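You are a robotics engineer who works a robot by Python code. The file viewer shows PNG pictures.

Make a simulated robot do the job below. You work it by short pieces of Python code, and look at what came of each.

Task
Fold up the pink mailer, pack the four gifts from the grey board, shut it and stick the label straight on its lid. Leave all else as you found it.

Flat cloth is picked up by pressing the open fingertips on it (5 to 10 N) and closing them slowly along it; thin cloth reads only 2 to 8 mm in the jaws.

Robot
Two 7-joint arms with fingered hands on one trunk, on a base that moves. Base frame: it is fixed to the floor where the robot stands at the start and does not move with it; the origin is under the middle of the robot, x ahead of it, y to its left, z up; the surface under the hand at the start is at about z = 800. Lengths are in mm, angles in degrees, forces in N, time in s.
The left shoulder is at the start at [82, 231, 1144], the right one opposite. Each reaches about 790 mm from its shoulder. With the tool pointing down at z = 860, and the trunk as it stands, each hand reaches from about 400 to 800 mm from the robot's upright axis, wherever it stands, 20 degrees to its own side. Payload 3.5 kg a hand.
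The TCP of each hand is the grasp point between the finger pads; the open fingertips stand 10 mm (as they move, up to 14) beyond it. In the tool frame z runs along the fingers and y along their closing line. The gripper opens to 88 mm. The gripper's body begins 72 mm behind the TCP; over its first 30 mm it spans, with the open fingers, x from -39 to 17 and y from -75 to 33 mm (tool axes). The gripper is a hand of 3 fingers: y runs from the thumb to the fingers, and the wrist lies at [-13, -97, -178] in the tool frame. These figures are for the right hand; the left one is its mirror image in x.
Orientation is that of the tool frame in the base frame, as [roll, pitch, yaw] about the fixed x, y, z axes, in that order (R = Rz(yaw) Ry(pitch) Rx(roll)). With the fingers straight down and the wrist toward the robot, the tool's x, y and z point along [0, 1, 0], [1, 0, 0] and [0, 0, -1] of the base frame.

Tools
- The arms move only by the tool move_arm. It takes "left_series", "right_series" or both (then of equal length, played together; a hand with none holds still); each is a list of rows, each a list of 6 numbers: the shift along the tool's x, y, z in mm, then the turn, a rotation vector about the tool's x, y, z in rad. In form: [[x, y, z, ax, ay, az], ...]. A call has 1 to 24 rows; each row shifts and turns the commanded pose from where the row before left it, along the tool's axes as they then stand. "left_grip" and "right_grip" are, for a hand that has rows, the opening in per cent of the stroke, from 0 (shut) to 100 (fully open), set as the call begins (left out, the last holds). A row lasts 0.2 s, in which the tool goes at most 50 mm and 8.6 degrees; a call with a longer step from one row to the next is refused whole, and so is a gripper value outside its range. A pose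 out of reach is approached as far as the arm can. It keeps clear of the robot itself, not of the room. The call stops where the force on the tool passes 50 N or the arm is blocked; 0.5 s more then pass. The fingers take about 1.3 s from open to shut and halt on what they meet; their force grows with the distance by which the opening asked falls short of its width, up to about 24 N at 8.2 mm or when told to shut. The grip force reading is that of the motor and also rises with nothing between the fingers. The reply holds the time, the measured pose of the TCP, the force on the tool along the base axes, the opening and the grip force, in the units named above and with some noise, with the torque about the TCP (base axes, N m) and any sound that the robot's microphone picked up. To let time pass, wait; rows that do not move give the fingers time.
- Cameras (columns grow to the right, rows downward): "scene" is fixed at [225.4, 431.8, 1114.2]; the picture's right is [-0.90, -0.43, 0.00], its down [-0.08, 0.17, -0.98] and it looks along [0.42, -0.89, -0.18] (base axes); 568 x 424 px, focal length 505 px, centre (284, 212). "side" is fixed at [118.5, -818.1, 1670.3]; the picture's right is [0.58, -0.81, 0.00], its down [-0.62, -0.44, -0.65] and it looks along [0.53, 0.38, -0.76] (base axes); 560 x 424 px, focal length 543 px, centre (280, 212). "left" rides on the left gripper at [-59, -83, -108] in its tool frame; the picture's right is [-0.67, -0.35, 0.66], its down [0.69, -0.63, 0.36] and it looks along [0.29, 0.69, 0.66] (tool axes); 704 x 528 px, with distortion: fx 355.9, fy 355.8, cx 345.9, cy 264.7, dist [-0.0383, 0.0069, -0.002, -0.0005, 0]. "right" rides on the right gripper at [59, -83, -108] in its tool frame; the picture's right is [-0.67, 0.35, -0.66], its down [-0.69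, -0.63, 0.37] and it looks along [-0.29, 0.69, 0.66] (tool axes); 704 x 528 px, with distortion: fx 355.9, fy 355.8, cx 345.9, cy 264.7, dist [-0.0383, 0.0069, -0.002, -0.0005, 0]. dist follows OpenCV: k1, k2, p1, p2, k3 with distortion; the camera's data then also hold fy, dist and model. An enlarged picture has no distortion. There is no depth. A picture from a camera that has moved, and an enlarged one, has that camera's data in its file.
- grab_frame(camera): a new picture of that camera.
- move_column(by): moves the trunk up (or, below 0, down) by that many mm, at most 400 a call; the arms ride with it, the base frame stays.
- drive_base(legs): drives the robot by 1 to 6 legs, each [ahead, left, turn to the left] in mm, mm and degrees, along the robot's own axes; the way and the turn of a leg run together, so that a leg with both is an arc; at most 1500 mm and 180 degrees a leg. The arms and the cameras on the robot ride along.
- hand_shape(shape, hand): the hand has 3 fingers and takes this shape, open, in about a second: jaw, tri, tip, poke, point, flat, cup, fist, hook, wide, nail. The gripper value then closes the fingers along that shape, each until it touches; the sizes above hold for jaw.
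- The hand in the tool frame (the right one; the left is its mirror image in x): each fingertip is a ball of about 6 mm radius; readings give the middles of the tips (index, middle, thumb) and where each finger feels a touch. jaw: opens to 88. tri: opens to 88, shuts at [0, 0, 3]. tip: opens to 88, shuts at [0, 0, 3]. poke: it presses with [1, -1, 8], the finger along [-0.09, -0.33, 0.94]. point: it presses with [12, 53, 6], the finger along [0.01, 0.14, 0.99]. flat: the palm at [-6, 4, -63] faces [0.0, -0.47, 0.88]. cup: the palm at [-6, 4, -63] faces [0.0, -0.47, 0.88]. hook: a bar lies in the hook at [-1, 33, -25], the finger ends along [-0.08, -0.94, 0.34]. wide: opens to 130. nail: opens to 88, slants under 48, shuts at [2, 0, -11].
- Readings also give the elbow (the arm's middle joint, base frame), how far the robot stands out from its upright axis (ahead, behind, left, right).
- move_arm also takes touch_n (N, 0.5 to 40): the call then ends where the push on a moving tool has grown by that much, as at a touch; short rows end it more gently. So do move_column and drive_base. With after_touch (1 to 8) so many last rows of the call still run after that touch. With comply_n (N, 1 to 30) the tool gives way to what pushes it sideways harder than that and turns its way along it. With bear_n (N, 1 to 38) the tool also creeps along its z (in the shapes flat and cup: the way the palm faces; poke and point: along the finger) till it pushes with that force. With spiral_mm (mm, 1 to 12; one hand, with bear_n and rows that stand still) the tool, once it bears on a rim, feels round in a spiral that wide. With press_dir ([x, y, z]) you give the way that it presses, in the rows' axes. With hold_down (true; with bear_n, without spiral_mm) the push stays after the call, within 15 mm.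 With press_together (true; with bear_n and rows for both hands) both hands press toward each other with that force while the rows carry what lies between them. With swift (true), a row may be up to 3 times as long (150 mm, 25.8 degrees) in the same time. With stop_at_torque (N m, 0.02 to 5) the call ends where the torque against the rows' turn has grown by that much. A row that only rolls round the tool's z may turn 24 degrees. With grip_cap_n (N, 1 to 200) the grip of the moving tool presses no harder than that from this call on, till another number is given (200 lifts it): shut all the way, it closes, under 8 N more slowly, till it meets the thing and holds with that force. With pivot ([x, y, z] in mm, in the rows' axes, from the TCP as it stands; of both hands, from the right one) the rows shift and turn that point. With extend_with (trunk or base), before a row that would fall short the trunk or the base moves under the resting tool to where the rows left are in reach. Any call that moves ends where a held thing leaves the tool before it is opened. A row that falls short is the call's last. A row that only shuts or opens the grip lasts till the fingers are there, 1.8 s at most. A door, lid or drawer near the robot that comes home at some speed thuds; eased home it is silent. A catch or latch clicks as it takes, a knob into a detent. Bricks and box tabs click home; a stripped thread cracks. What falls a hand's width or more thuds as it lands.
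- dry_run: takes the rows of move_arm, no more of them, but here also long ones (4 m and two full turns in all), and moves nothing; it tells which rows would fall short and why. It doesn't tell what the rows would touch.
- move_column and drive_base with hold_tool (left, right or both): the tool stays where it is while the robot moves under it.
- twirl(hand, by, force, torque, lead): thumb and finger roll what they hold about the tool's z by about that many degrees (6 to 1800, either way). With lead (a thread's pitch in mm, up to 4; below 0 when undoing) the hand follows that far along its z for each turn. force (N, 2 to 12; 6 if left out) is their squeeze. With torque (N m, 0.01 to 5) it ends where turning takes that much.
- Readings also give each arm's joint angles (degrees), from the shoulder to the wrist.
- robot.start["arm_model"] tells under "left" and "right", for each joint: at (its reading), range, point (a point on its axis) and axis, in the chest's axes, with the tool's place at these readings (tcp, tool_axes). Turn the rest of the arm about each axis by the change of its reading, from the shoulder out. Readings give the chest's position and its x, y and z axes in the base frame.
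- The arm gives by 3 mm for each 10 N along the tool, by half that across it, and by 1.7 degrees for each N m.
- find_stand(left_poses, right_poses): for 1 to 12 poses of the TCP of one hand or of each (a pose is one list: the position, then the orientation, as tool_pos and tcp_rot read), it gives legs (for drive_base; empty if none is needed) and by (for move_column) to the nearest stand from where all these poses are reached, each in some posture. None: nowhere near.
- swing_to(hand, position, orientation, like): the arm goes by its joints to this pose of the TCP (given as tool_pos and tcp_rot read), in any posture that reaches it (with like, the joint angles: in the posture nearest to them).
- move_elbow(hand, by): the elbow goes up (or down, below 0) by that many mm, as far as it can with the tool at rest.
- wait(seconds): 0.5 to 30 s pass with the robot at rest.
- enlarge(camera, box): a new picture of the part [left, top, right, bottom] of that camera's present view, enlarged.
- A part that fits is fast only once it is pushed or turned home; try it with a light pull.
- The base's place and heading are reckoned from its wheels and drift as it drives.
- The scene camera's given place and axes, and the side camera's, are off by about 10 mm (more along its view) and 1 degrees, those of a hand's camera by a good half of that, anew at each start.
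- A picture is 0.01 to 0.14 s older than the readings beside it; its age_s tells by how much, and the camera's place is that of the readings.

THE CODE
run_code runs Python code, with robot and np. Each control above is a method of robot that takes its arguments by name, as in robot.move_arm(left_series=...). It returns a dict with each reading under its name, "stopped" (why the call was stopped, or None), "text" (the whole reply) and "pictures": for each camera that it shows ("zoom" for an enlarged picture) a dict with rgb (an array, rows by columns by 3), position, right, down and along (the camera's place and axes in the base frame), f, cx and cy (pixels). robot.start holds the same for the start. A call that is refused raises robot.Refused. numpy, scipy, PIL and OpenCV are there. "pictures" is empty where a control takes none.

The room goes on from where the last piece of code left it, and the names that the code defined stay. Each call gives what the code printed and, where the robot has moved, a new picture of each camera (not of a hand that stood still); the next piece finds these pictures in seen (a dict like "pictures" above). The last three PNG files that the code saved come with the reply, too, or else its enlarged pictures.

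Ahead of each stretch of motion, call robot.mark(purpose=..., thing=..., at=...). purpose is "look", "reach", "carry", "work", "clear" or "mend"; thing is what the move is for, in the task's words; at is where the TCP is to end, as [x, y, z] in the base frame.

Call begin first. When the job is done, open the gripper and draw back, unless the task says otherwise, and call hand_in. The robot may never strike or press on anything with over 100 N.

Request:
begin()

```text
The code runs in /workdir/runs/start0.
t: 0.0
left_tool_pos: [514.1, -86.0, 1103.5]
left_tcp_rot: [179.9, 0.0, 90.0]
left_contact_force: [-0.5, 0.2, -0.1]
left_moment: [-0.02, 0.01, -0.02]
left_gripper_width: 87.5
left_finger_force: 0.2
left_shape: jaw
left_fingertips: [[-5.4, 48.9, 1.3], [9.2, 50.5, 3.3], [-0.6, -49.3, 0.9]]
left_joint angles: [128.0, 29.2, -84.4, 85.6, 113.0, -97.9, 115.4]
left_elbow: [348.4, 209.5, 1288.4]
right_tool_pos: [364.6, -427.0, 933.6]
right_tcp_rot: [-179.9, 0.0, 90.2]
right_contact_force: [1.0, -0.2, 0.7]
right_moment: [0.02, 0.01, 0.01]
right_gripper_width: 87.6
right_finger_force: 0.1
right_shape: jaw
right_fingertips: [[5.2, 49.4, 1.2], [-9.5, 50.6, 2.9], [-0.1, -50.1, 1.6]]
right_joint angles: [17.3, 140.1, -45.0, 134.8, 34.1, -8.1, 96.7]
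right_elbow: [77.1, -445.7, 1334.0]
trunk travel left (down, up): [-200.0, 255.0]
robot x, y, heading: [3.6, -1.4, -0.2]
stands out: [578.0, 230.0, 295.0, 524.0]
chest position: [25.4, -1.9, 1121.4]
chest axes: [[0.9848, 0.0003, -0.1736], [0.0, 1.0, 0.0017], [0.1736, -0.0017, 0.9848]]
at 0 s; pictures: scene, right, left, side
```

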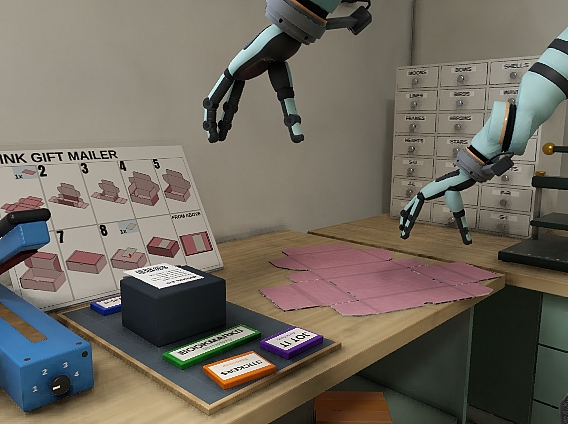

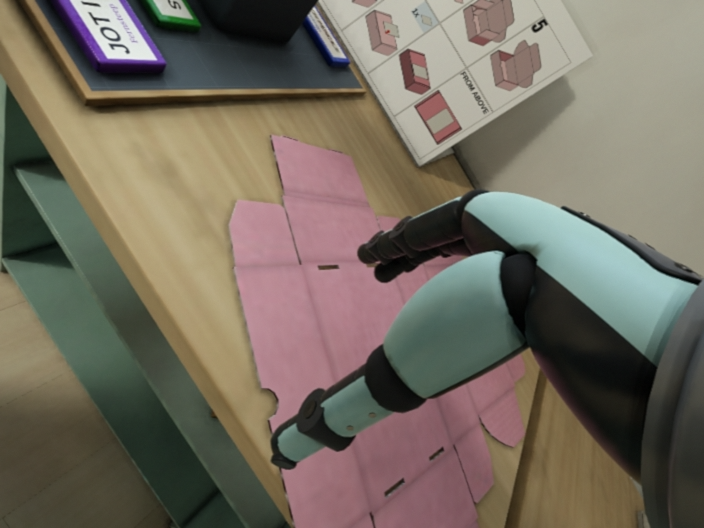

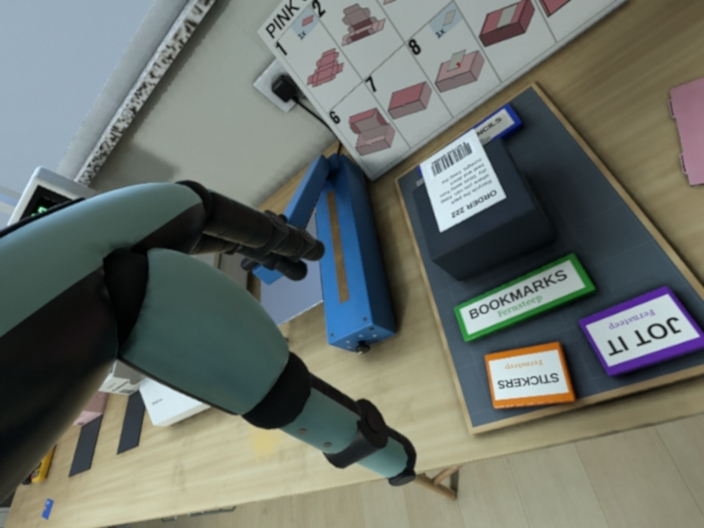

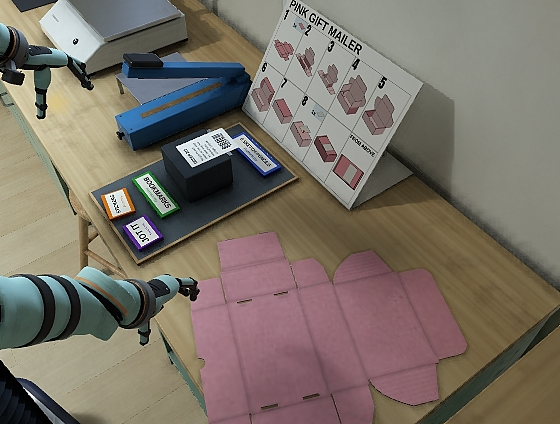

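```python
from PIL import Image
import os
print(robot.start.keys())
print(robot.start['arm_model'])
def sv(p,name):
    Image.fromarray(np.asarray(p['rgb']).astype(np.uint8)).save(name)
r=robot.enlarge(camera='scene',box=[0,140,230,320]); print(r['text']); sv(r['pictures']['zoom'],'a.png')
r=robot.enlarge(camera='side',box=[240,0,430,215]); sv(r['pictures']['zoom'],'b.png')
r=robot.enlarge(camera='side',box=[180,215,480,424]); sv(r['pictures']['zoom'],'c.png')
print({k:v for k,v in r['pictures']['zoom'].items() if k!='rgb'}, r['pictures']['zoom']['rgb'].shape)
```

```text
dict_keys(['stopped', 'text', 't', 'left_tool_pos', 'left_tcp_rot', 'left_contact_force', 'left_moment', 'left_gripper_width', 'left_finger_force', 'left_shape', 'left_fingertips', 'left_joint angles', 'left_elbow', 'right_tool_pos', 'right_tcp_rot', 'right_contact_force', 'right_moment', 'right_gripper_width', 'right_finger_force', 'right_shape', 'right_fingertips', 'right_joint angles', 'right_elbow', 'trunk travel left (down, up)', 'robot x, y, heading', 'stands out', 'chest position', 'chest axes', 'pictures', 'arm_model'])
{'left': {'at': [128.01, 29.18, -84.35, 85.61, 113.03, -97.9, 115.38], 'range': [[-66.0, 170.0], [-23.0, 147.0], [-147.0, 147.0], [2.0, 144.0], [-164.0, 164.0], [-164.0, 164.0], [-172.0, 172.0]], 'point': [[36.7, 174.9, 0.5], [52.4, 232.8, 31.2], [121.8, 234.7, 88.9], [286.9, 210.6, 221.0], [323.5, 123.2, 235.9], [354.8, -68.5, 227.9], [395.1, -68.6, 190.5]], 'axis': [[0.0005, -0.9558, -0.2939], [-0.618, -0.2314, 0.7514], [-0.7689, -0.0213, -0.639], [0.6311, 0.1345, -0.764], [-0.1608, 0.9861, 0.0408], [-0.899, 0.3703, -0.234], [-0.7329, 0.0015, 0.6804]], 'slides': [False, False, False, False, False, False, False], 'tcp': [481.4, -81.6, 69.9], 'tool_axes': [[-0.0003, 1.0, -0.0026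], [0.9844, 0.0008, 0.1758], [0.1758, -0.0025, -0.9844]]}, 'right': {'at': [17.29, 140.1, -45.03, 134.81, 34.12, -8.12, 96.73], 'range': [[-66.0, 170.0], [-23.0, 147.0], [-147.0, 147.0], [2.0, 144.0], [-164.0, 164.0], [-164.0, 164.0], [-172.0, 172.0]], 'point': [[36.6, -171.1, 1.1], [42.5, -238.3, 2.1], [27.8, -296.7, 69.3], [17.8, -446.9, 219.7], [97.7, -458.8, 167.9], [237.6, -435.4, 35.0], [277.8, -435.5, -2.5]], 'axis': [[-0.0011, -0.9549, 0.2971], [-0.954, -0.088, -0.2865], [-0.1638, -0.6474, 0.7444], [0.4977, 0.5973, 0.629], [0.7197, 0.1203, -0.6837], [0.9519, 0.1032, 0.2886], [0.7322, -0.0016, -0.6811]], 'slides': [False, False, False, False, False, False, False], 'tcp': [364.0, -423.1, -123.2], 'tool_axes': [[-0.0008, 1.0, -0.0032], [0.9846, 0.0014, 0.1748], [0.1748, -0.003, -0.9846]]}}
2.36 times; it has an f, cx and cy of its own
{'position': array([ 118.5, -818.1, 1670.3]), 'right': array([ 0.5826, -0.8128,  0.    ]), 'down': array([-0.6154, -0.4411, -0.6532]), 'along': array([ 0.5309,  0.3805, -0.7572]), 'f': 1013.3, 'cx': 186.7, 'cy': 28.3, 'age_s': 0.026} (424, 560, 3)
at 0 s; pictures: a.png, b.png, c.png
```

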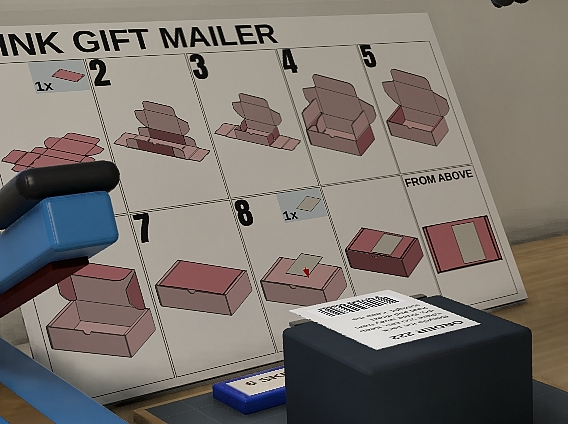

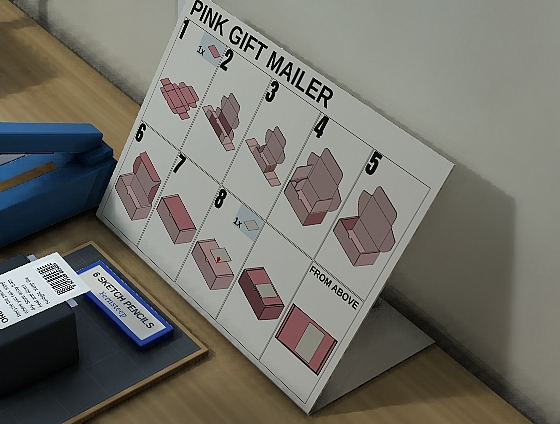

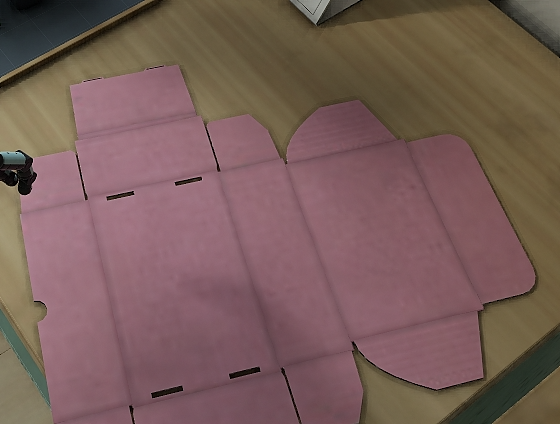

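```python
def zoom(cam,box,name,scale=1.0):
    r=robot.enlarge(camera=cam,box=box); p=r['pictures']['zoom']
    im=Image.fromarray(np.asarray(p['rgb']).astype(np.uint8))
    if scale!=1: im=im.resize((int(im.width*scale),int(im.height*scale)),Image.LANCZOS)
    im.save(name); return p
zoom('scene',[35,160,125,225],'a.png',1.7)
zoom('scene',[110,155,200,220],'b.png',1.7)
zoom('scene',[100,210,215,275],'c.png',1.7)
```

```text
at 0 s; pictures: a.png, b.png, c.png
```

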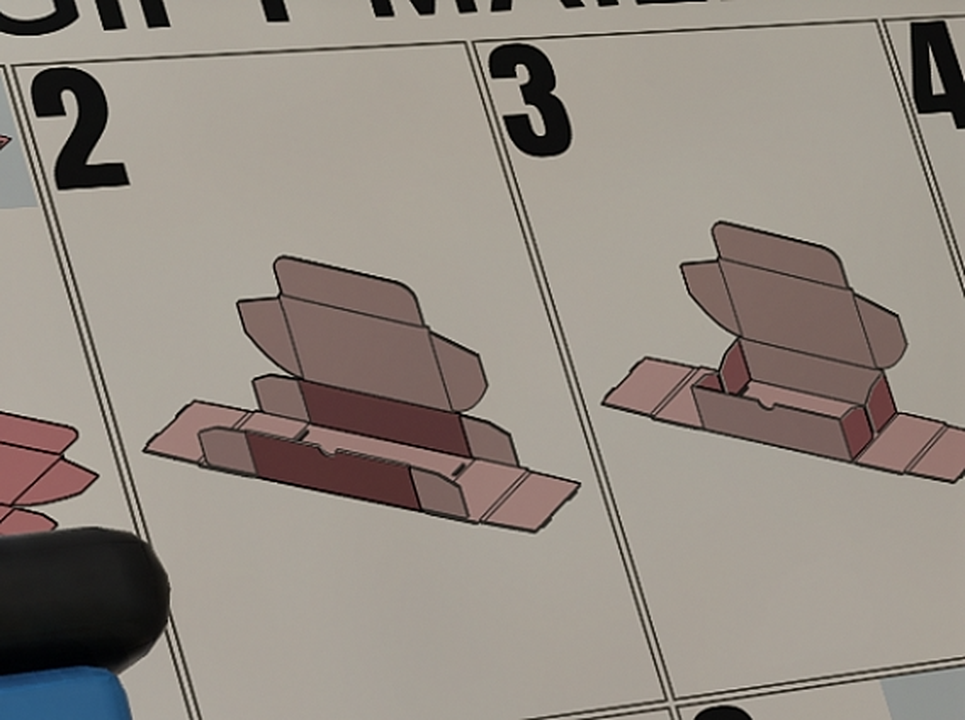

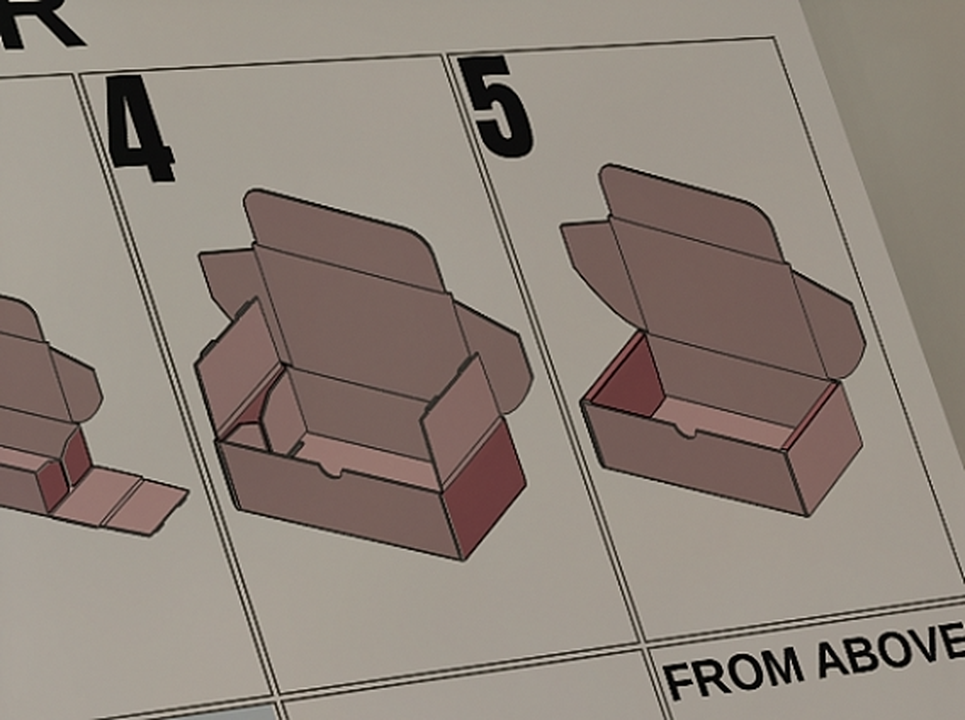

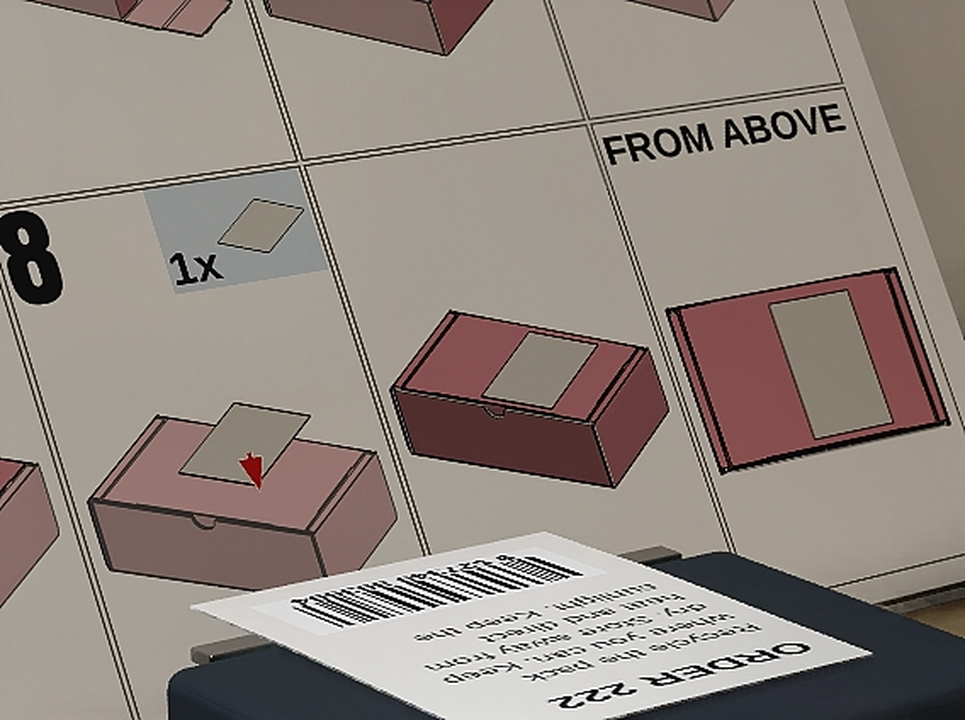

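```python
zoom('left',[290,10,450,170],'a.png',1.5)
zoom('right',[350,0,560,160],'b.png',1.5)
zoom('scene',[10,225,110,300],'c.png',1.7)
```

```text
at 0 s; pictures: a.png, b.png, c.png
```

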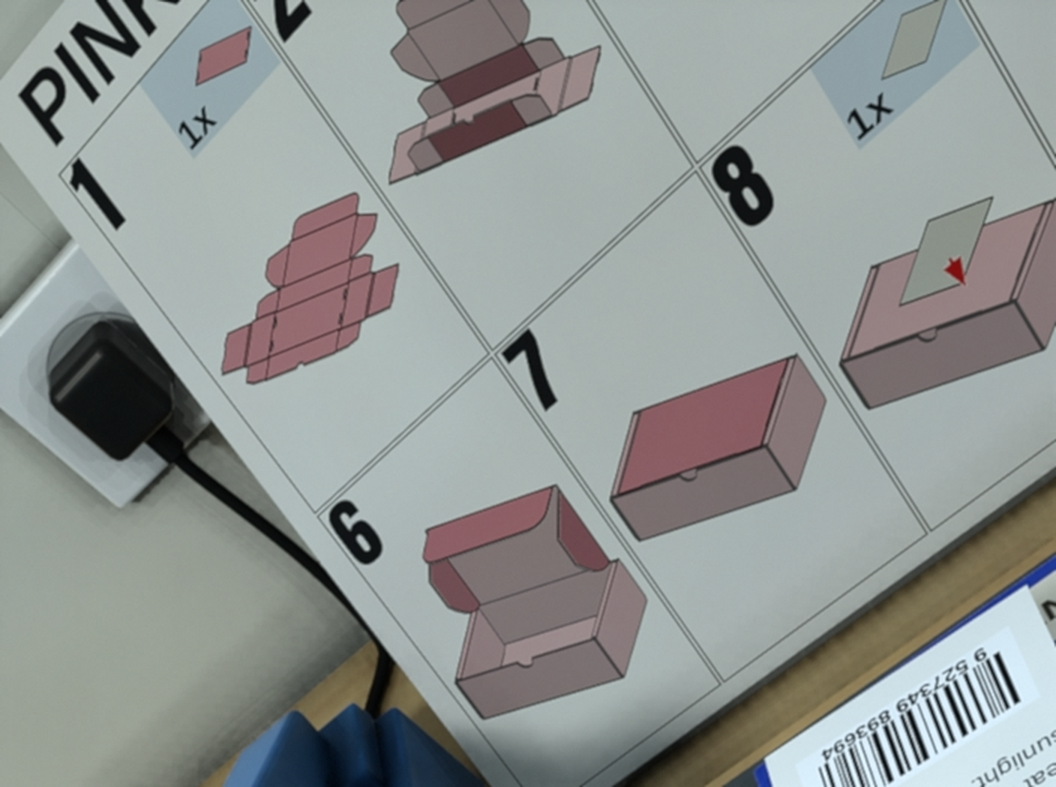

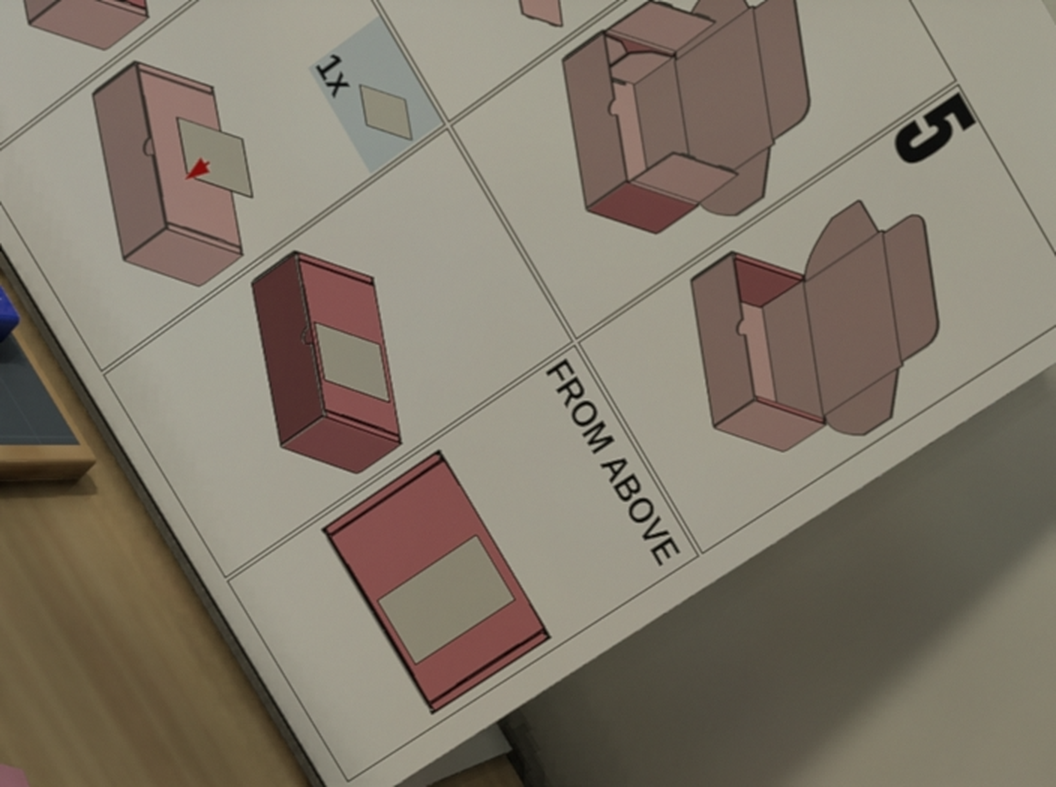

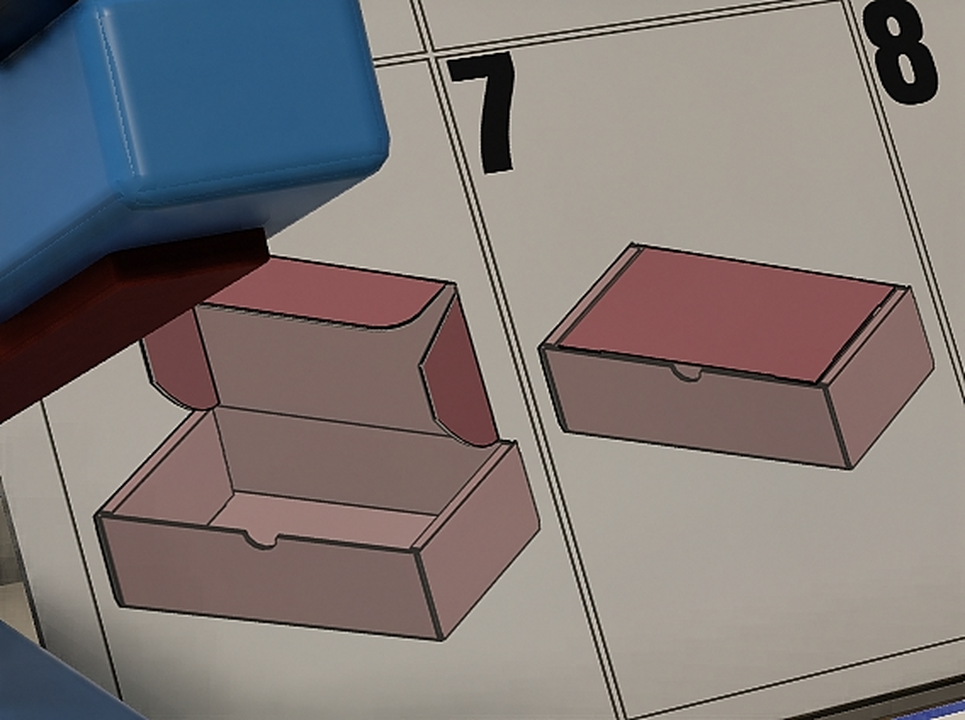

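```python
import cv2
from scipy.spatial.transform import Rotation as Rot
P0={k:v for k,v in robot.start['pictures'].items()}
for k,v in P0.items(): print(k,{a:b for a,b in v.items() if a!='rgb'})
Z1=zoom('side',[180,220,340,340],'a.png',2)
Z2=zoom('side',[310,235,480,363],'b.png',2)
Z3=zoom('side',[190,304,350,424],'c.png',2)
for z in (Z1,Z2,Z3): print({a:b for a,b in z.items() if a in('f','cx','cy')}, z['rgb'].shape)
```

```text
scene {'position': array([ 225.4,  431.8, 1114.2]), 'right': array([-0.902 , -0.4316,  0.    ]), 'down': array([-0.0799,  0.1669, -0.9827]), 'along': array([ 0.4242, -0.8865, -0.185 ]), 'f': 505.0, 'cx': 284.0, 'cy': 212.0, 'age_s': 0.045}
right {'position': array([ 281.4, -369.1, 1043. ]), 'right': array([ 0.351 , -0.6688,  0.6554]), 'down': array([-0.6282, -0.6872, -0.3649]), 'along': array([ 0.6944, -0.2836, -0.6613]), 'f': 355.9, 'cx': 345.9, 'cy': 264.7, 'fy': 355.8, 'dist': array([-0.0383,  0.0069, -0.002 , -0.0005,  0.    ]), 'model': 'radial', 'age_s': 0.015}
left {'position': array([ 430. , -144.1, 1212. ]), 'right': array([-0.3479, -0.6698, -0.656 ]), 'down': array([-0.6306,  0.685 , -0.365 ]), 'along': array([ 0.6938,  0.2867, -0.6606]), 'f': 355.9, 'cx': 345.9, 'cy': 264.7, 'fy': 355.8, 'dist': array([-0.0383,  0.0069, -0.002 , -0.0005,  0.    ]), 'model': 'radial', 'age_s': 0.019}
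side {'position': array([ 118.5, -818.1, 1670.3]), 'right': array([ 0.5826, -0.8128,  0.    ]), 'down': array([-0.6154, -0.4411, -0.6532]), 'along': array([ 0.5309,  0.3805, -0.7572]), 'f': 542.9, 'cx': 280.0, 'cy': 212.0, 'age_s': 0.026}
{'f': 1900.0, 'cx': 350.0, 'cy': -26.0} (424, 560, 3)
{'f': 1788.2, 'cx': -98.8, 'cy': -74.6} (424, 560, 3)
{'f': 1900.0, 'cx': 315.0, 'cy': -318.0} (424, 560, 3)
at 0 s; pictures: a.png, b.png, c.png
```

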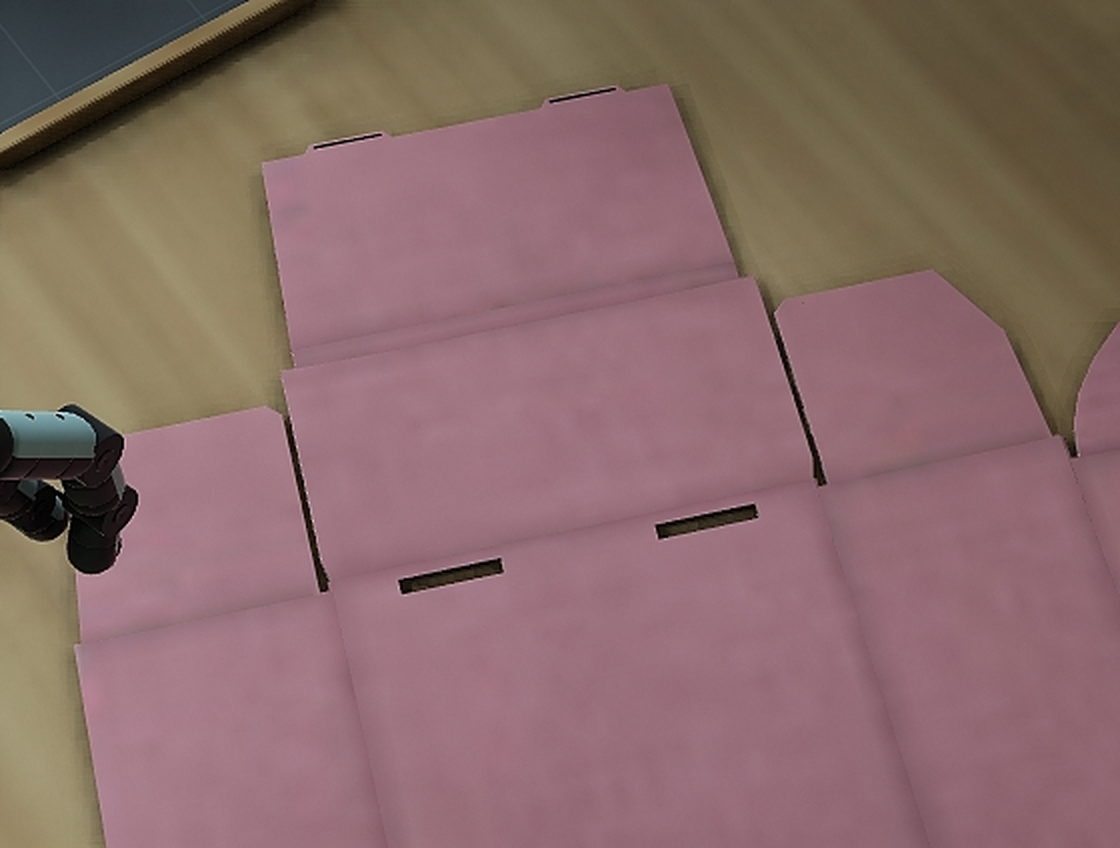

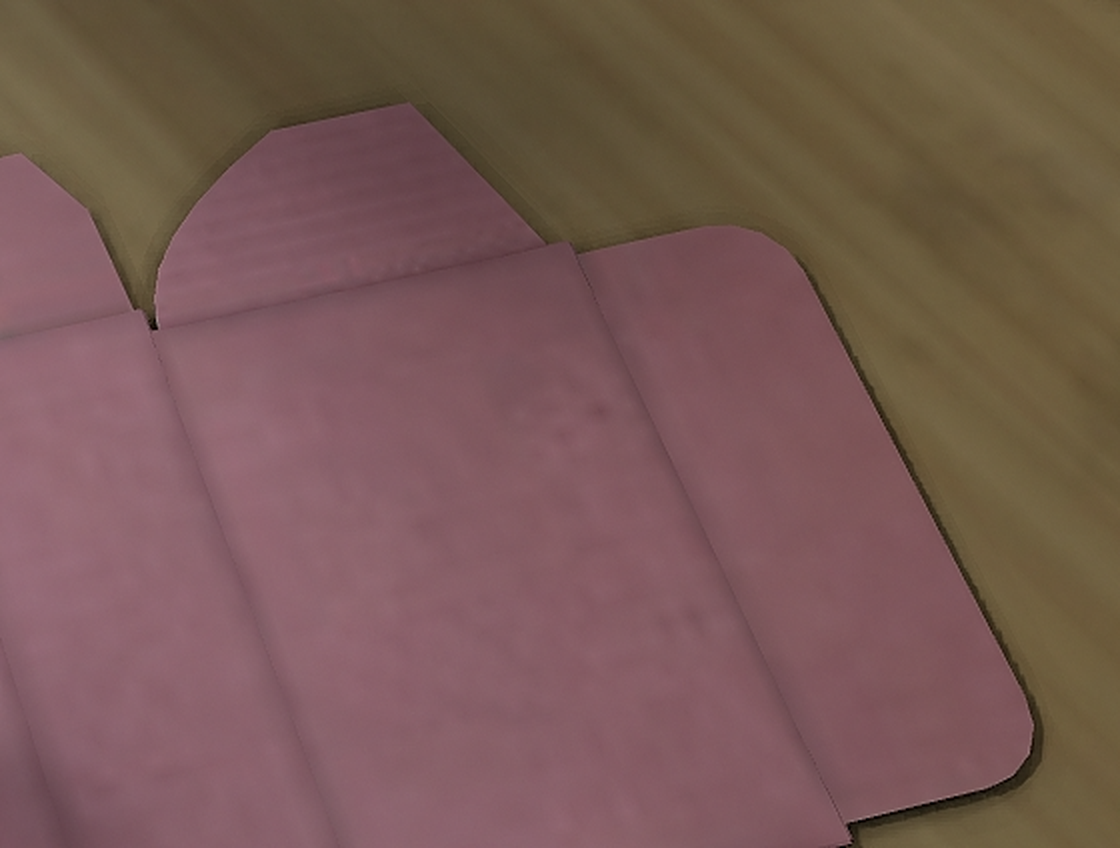

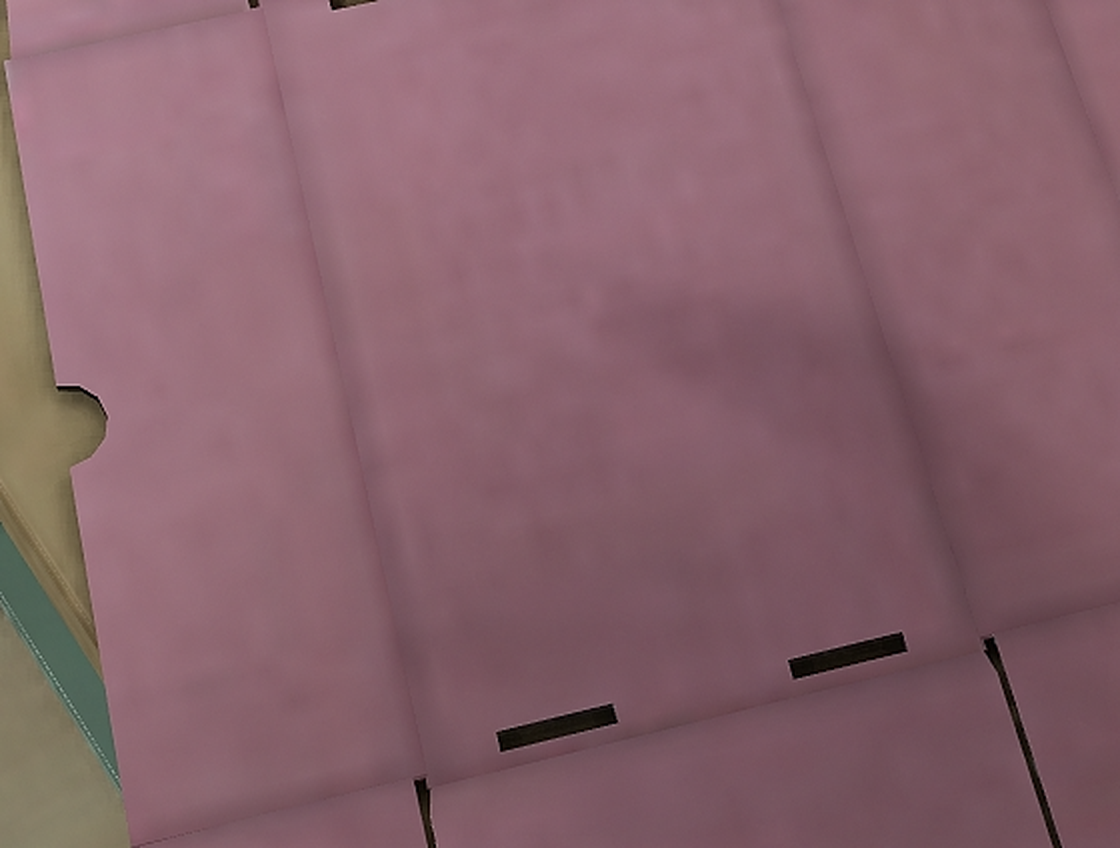

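```python
from PIL import ImageDraw
def ray(p,u,v):
    fx=p['f']; fy=p.get('fy',fx)
    if 'dist' in p:
        K=np.array([[fx,0,p['cx']],[0,fy,p['cy']],[0,0,1.]])
        q=cv2.undistortPoints(np.array([[[u,v]]],float),K,np.array(p['dist'],float))[0,0]
        x,y=q
    else: x=(u-p['cx'])/fx; y=(v-p['cy'])/fy
    d=np.array(p['along'])+x*np.array(p['right'])+y*np.array(p['down'])
    return np.array(p['position'],float),d/np.linalg.norm(d)
def onz(p,u,v,z):
    o,d=ray(p,u,v); return o+d*(z-o[2])/d[2]
def proj(p,X):
    X=np.asarray(X,float); D=X-np.array(p['position'])
    z=D@np.array(p['along']); x=D@np.array(p['right'])/z; y=D@np.array(p['down'])/z
    if 'dist' in p:
        k1,k2,p1,p2,k3=p['dist']; r2=x*x+y*y; c=1+k1*r2+k2*r2*r2
        x,y=x*c+2*p1*x*y+p2*(r2+2*x*x), y*c+p1*(r2+2*y*y)+2*p2*x*y
    u=p['cx']+p['f']*x; v=p['cy']+p.get('fy',p['f'])*y
    u=np.where(z>0,u,-1e4)
    return np.stack([u,v],-1)
def tri(obs):
    A=np.zeros((3,3));b=np.zeros(3)
    rs=[ray(*o) for o in obs]
    for o,d in rs:
        M=np.eye(3)-np.outer(d,d);A+=M;b+=M@o
    X=np.linalg.solve(A,b)
    return X,[float(np.linalg.norm(np.cross(X-o,d))) for o,d in rs]
def top(p,z,xr,yr,s=1.5,name=None,grid=50):
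    xs=np.arange(xr[1],xr[0],-1/s); ys=np.arange(yr[1],yr[0],-1/s)
    X,Y=np.meshgrid(xs,ys,indexing='ij')
    uv=proj(p,np.stack([X,Y,np.full_like(X,z)],-1)).astype(np.float32)
    im=cv2.remap(np.asarray(p['rgb']).astype(np.uint8),uv[...,0]-0.5,uv[...,1]-0.5,cv2.INTER_CUBIC)
    im=Image.fromarray(im); d=ImageDraw.Draw(im)
    for x in range(int(np.ceil(xr[0]/grid))*grid,xr[1],grid):
        d.line([(0,(xr[1]-x)*s),(im.width,(xr[1]-x)*s)],fill=(255,255,0),width=1); d.text((2,(xr[1]-x)*s),str(x),fill=(255,255,255))
    for y in range(int(np.ceil(yr[0]/grid))*grid,yr[1],grid):
        d.line([((yr[1]-y)*s,0),((yr[1]-y)*s,im.height)],fill=(255,255,0),width=1); d.text(((yr[1]-y)*s+2,2),str(y),fill=(255,255,255))
    if name: im.save(name)
    return im
top(P0['side'],802,(300,1100),(-900,300),1.0,'a.png',100)
top(P0['right'],802,(300,1100),(-900,300),1.0,'b.png',100)
top(P0['scene'],802,(300,1100),(-900,300),1.0,'c.png',100)
```

```text
at 0 s; pictures: a.png, b.png, c.png
```

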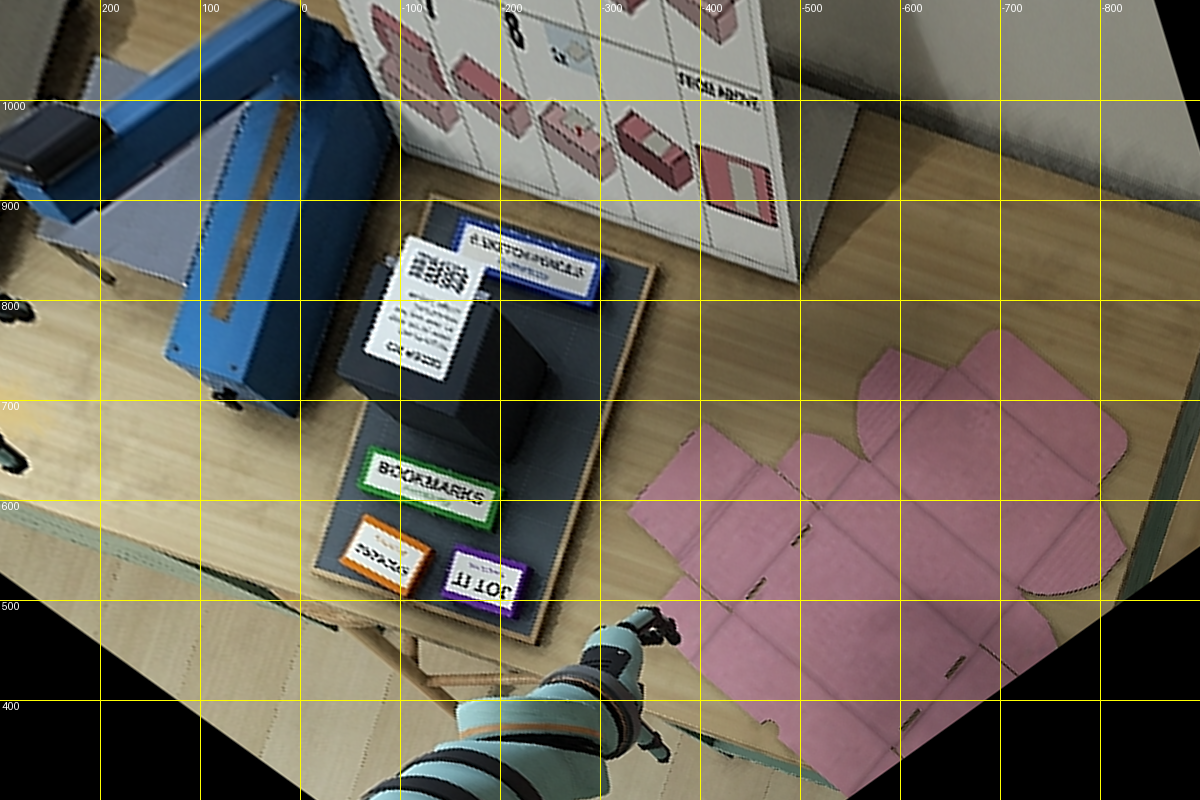

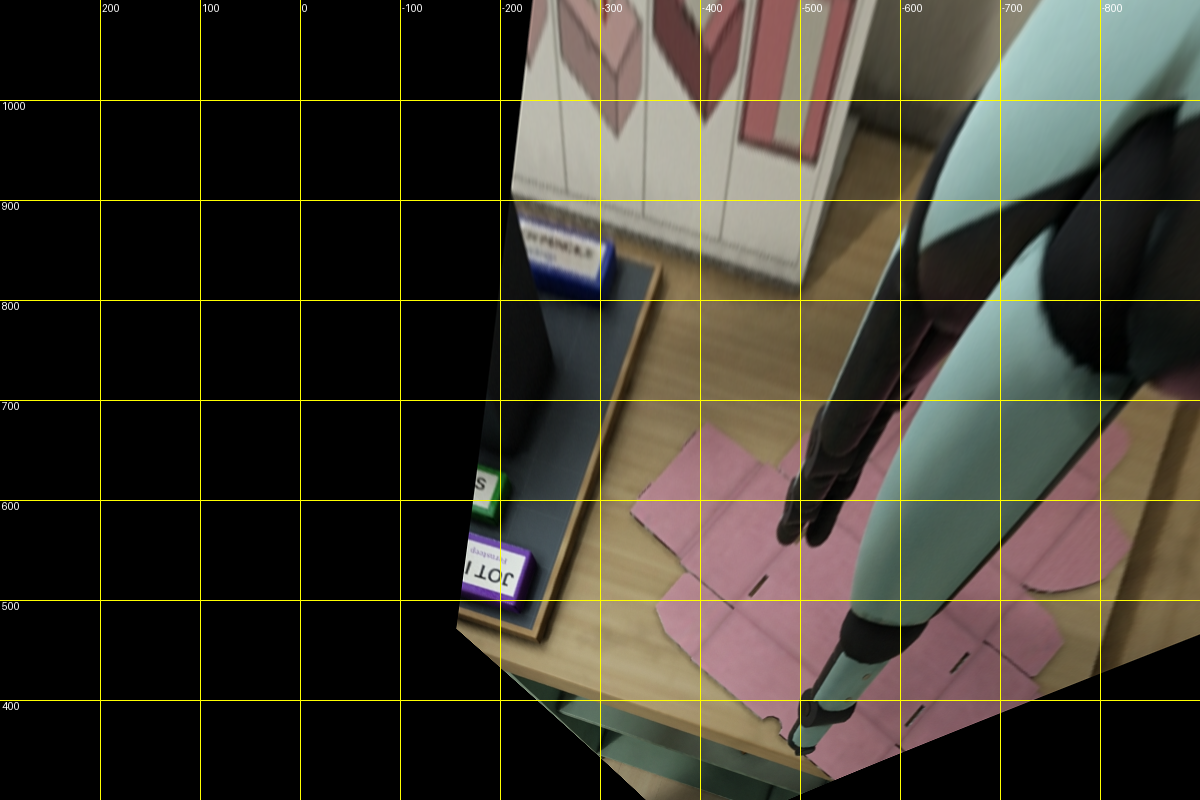

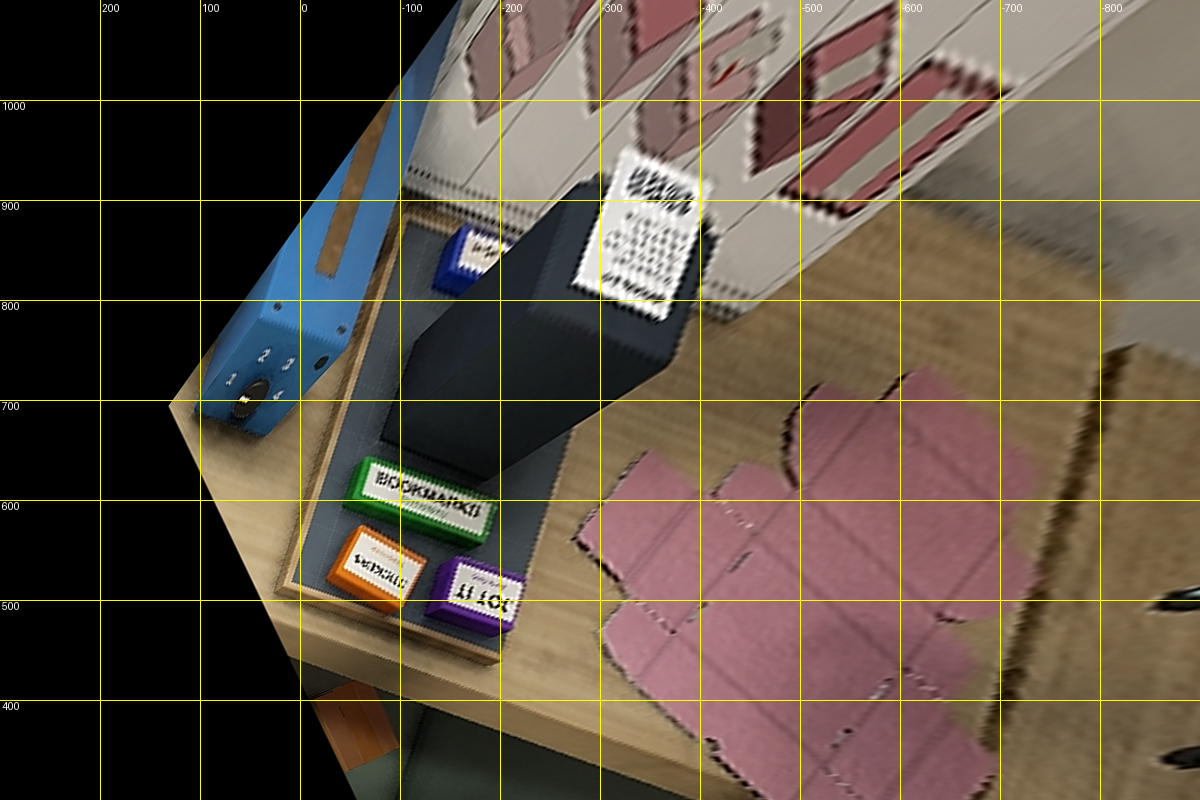

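```python
S1=zoom('scene',[250,235,390,340],'a.png',2)
S2=zoom('scene',[370,235,510,340],'b.png',2)
R1=zoom('right',[210,120,430,285],'c.png',1.6)
```

```text
at 0 s; pictures: a.png, b.png, c.png
```

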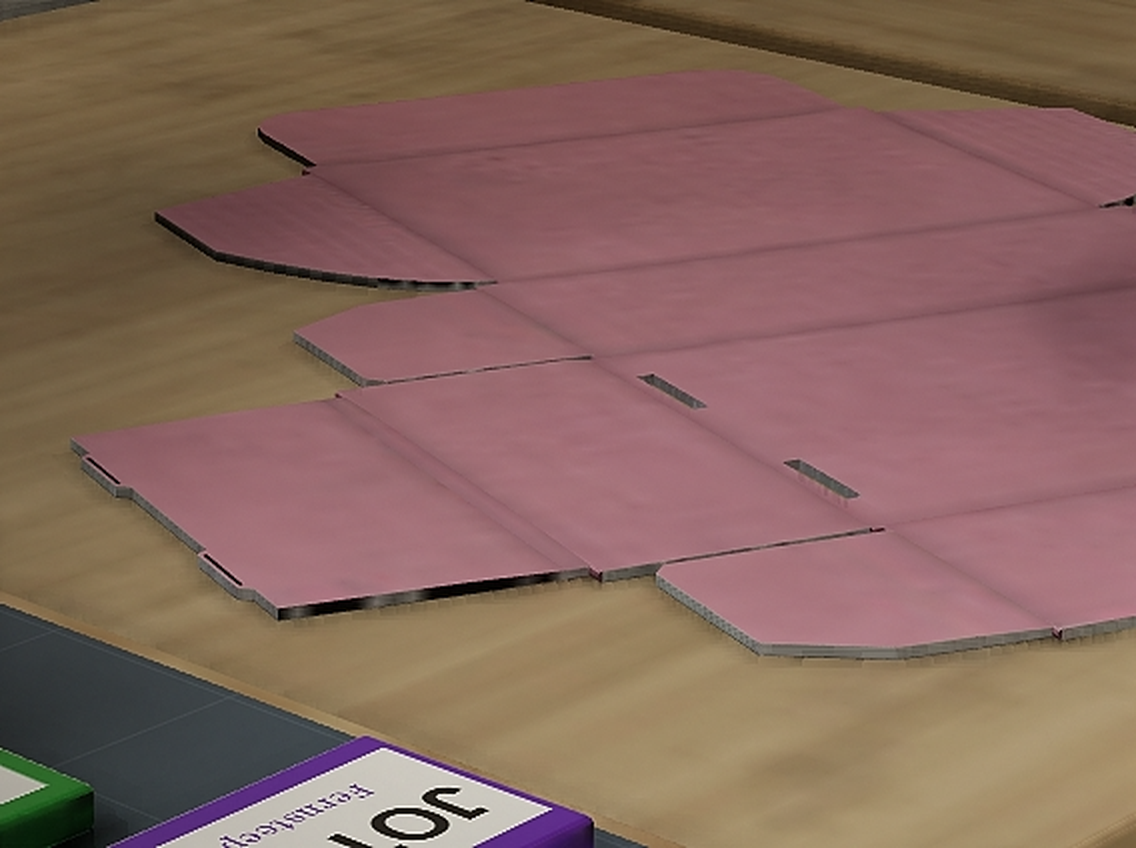

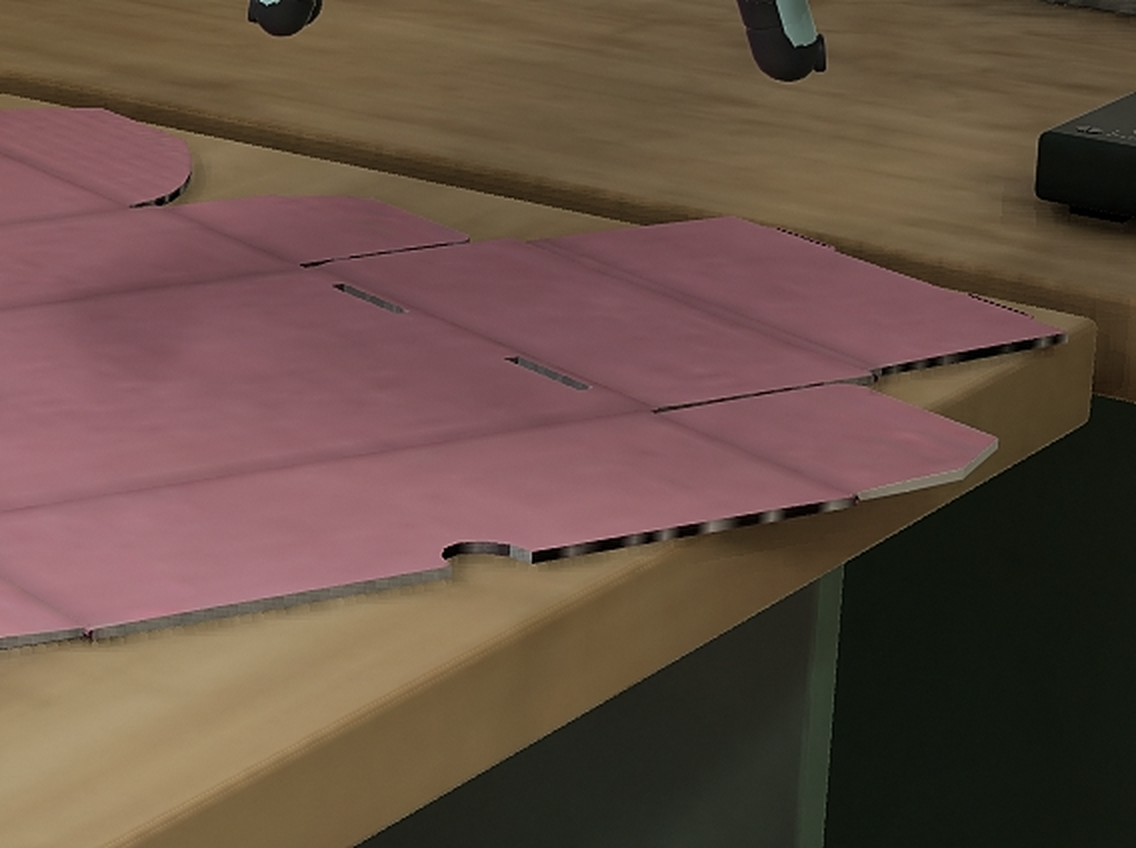

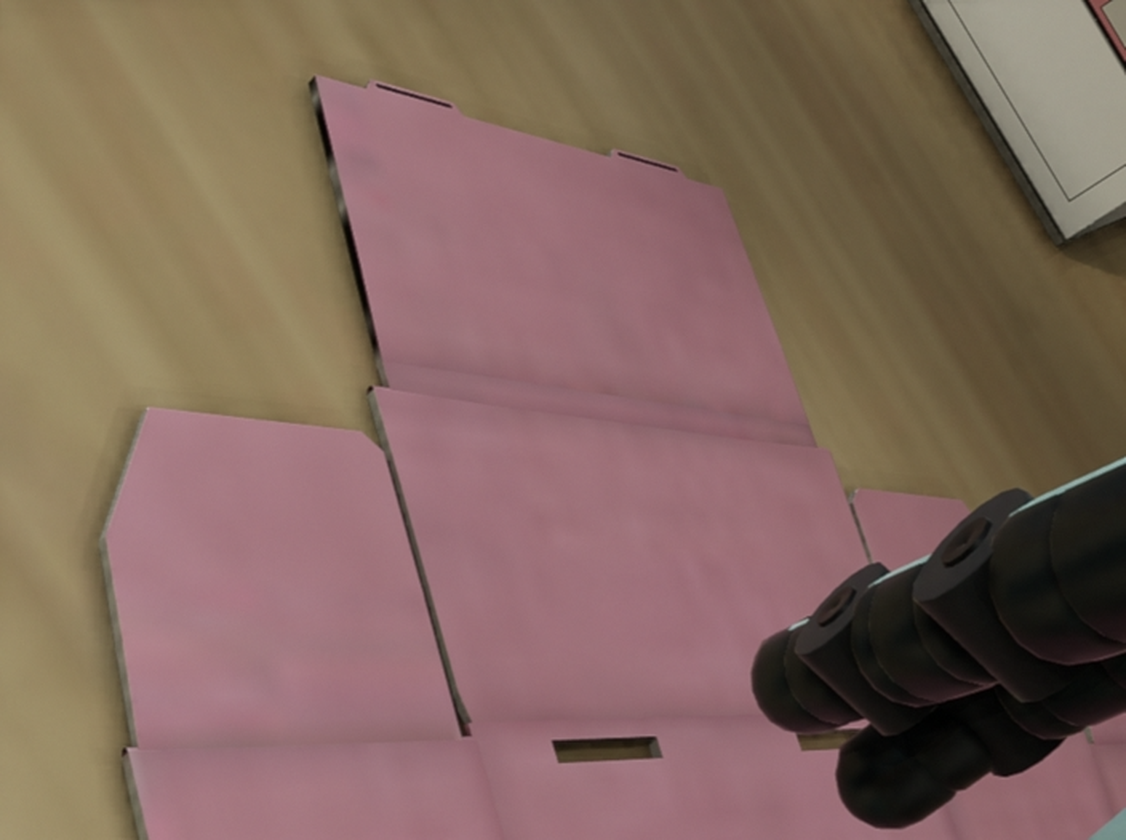

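```python
S3=zoom('scene',[85,250,235,362],'a.png',2)
L1=zoom('left',[390,90,590,290],'b.png',1.6)
Z4=zoom('side',[150,110,290,215],'c.png',2)
```

```text
at 0 s; pictures: a.png, b.png, c.png
```

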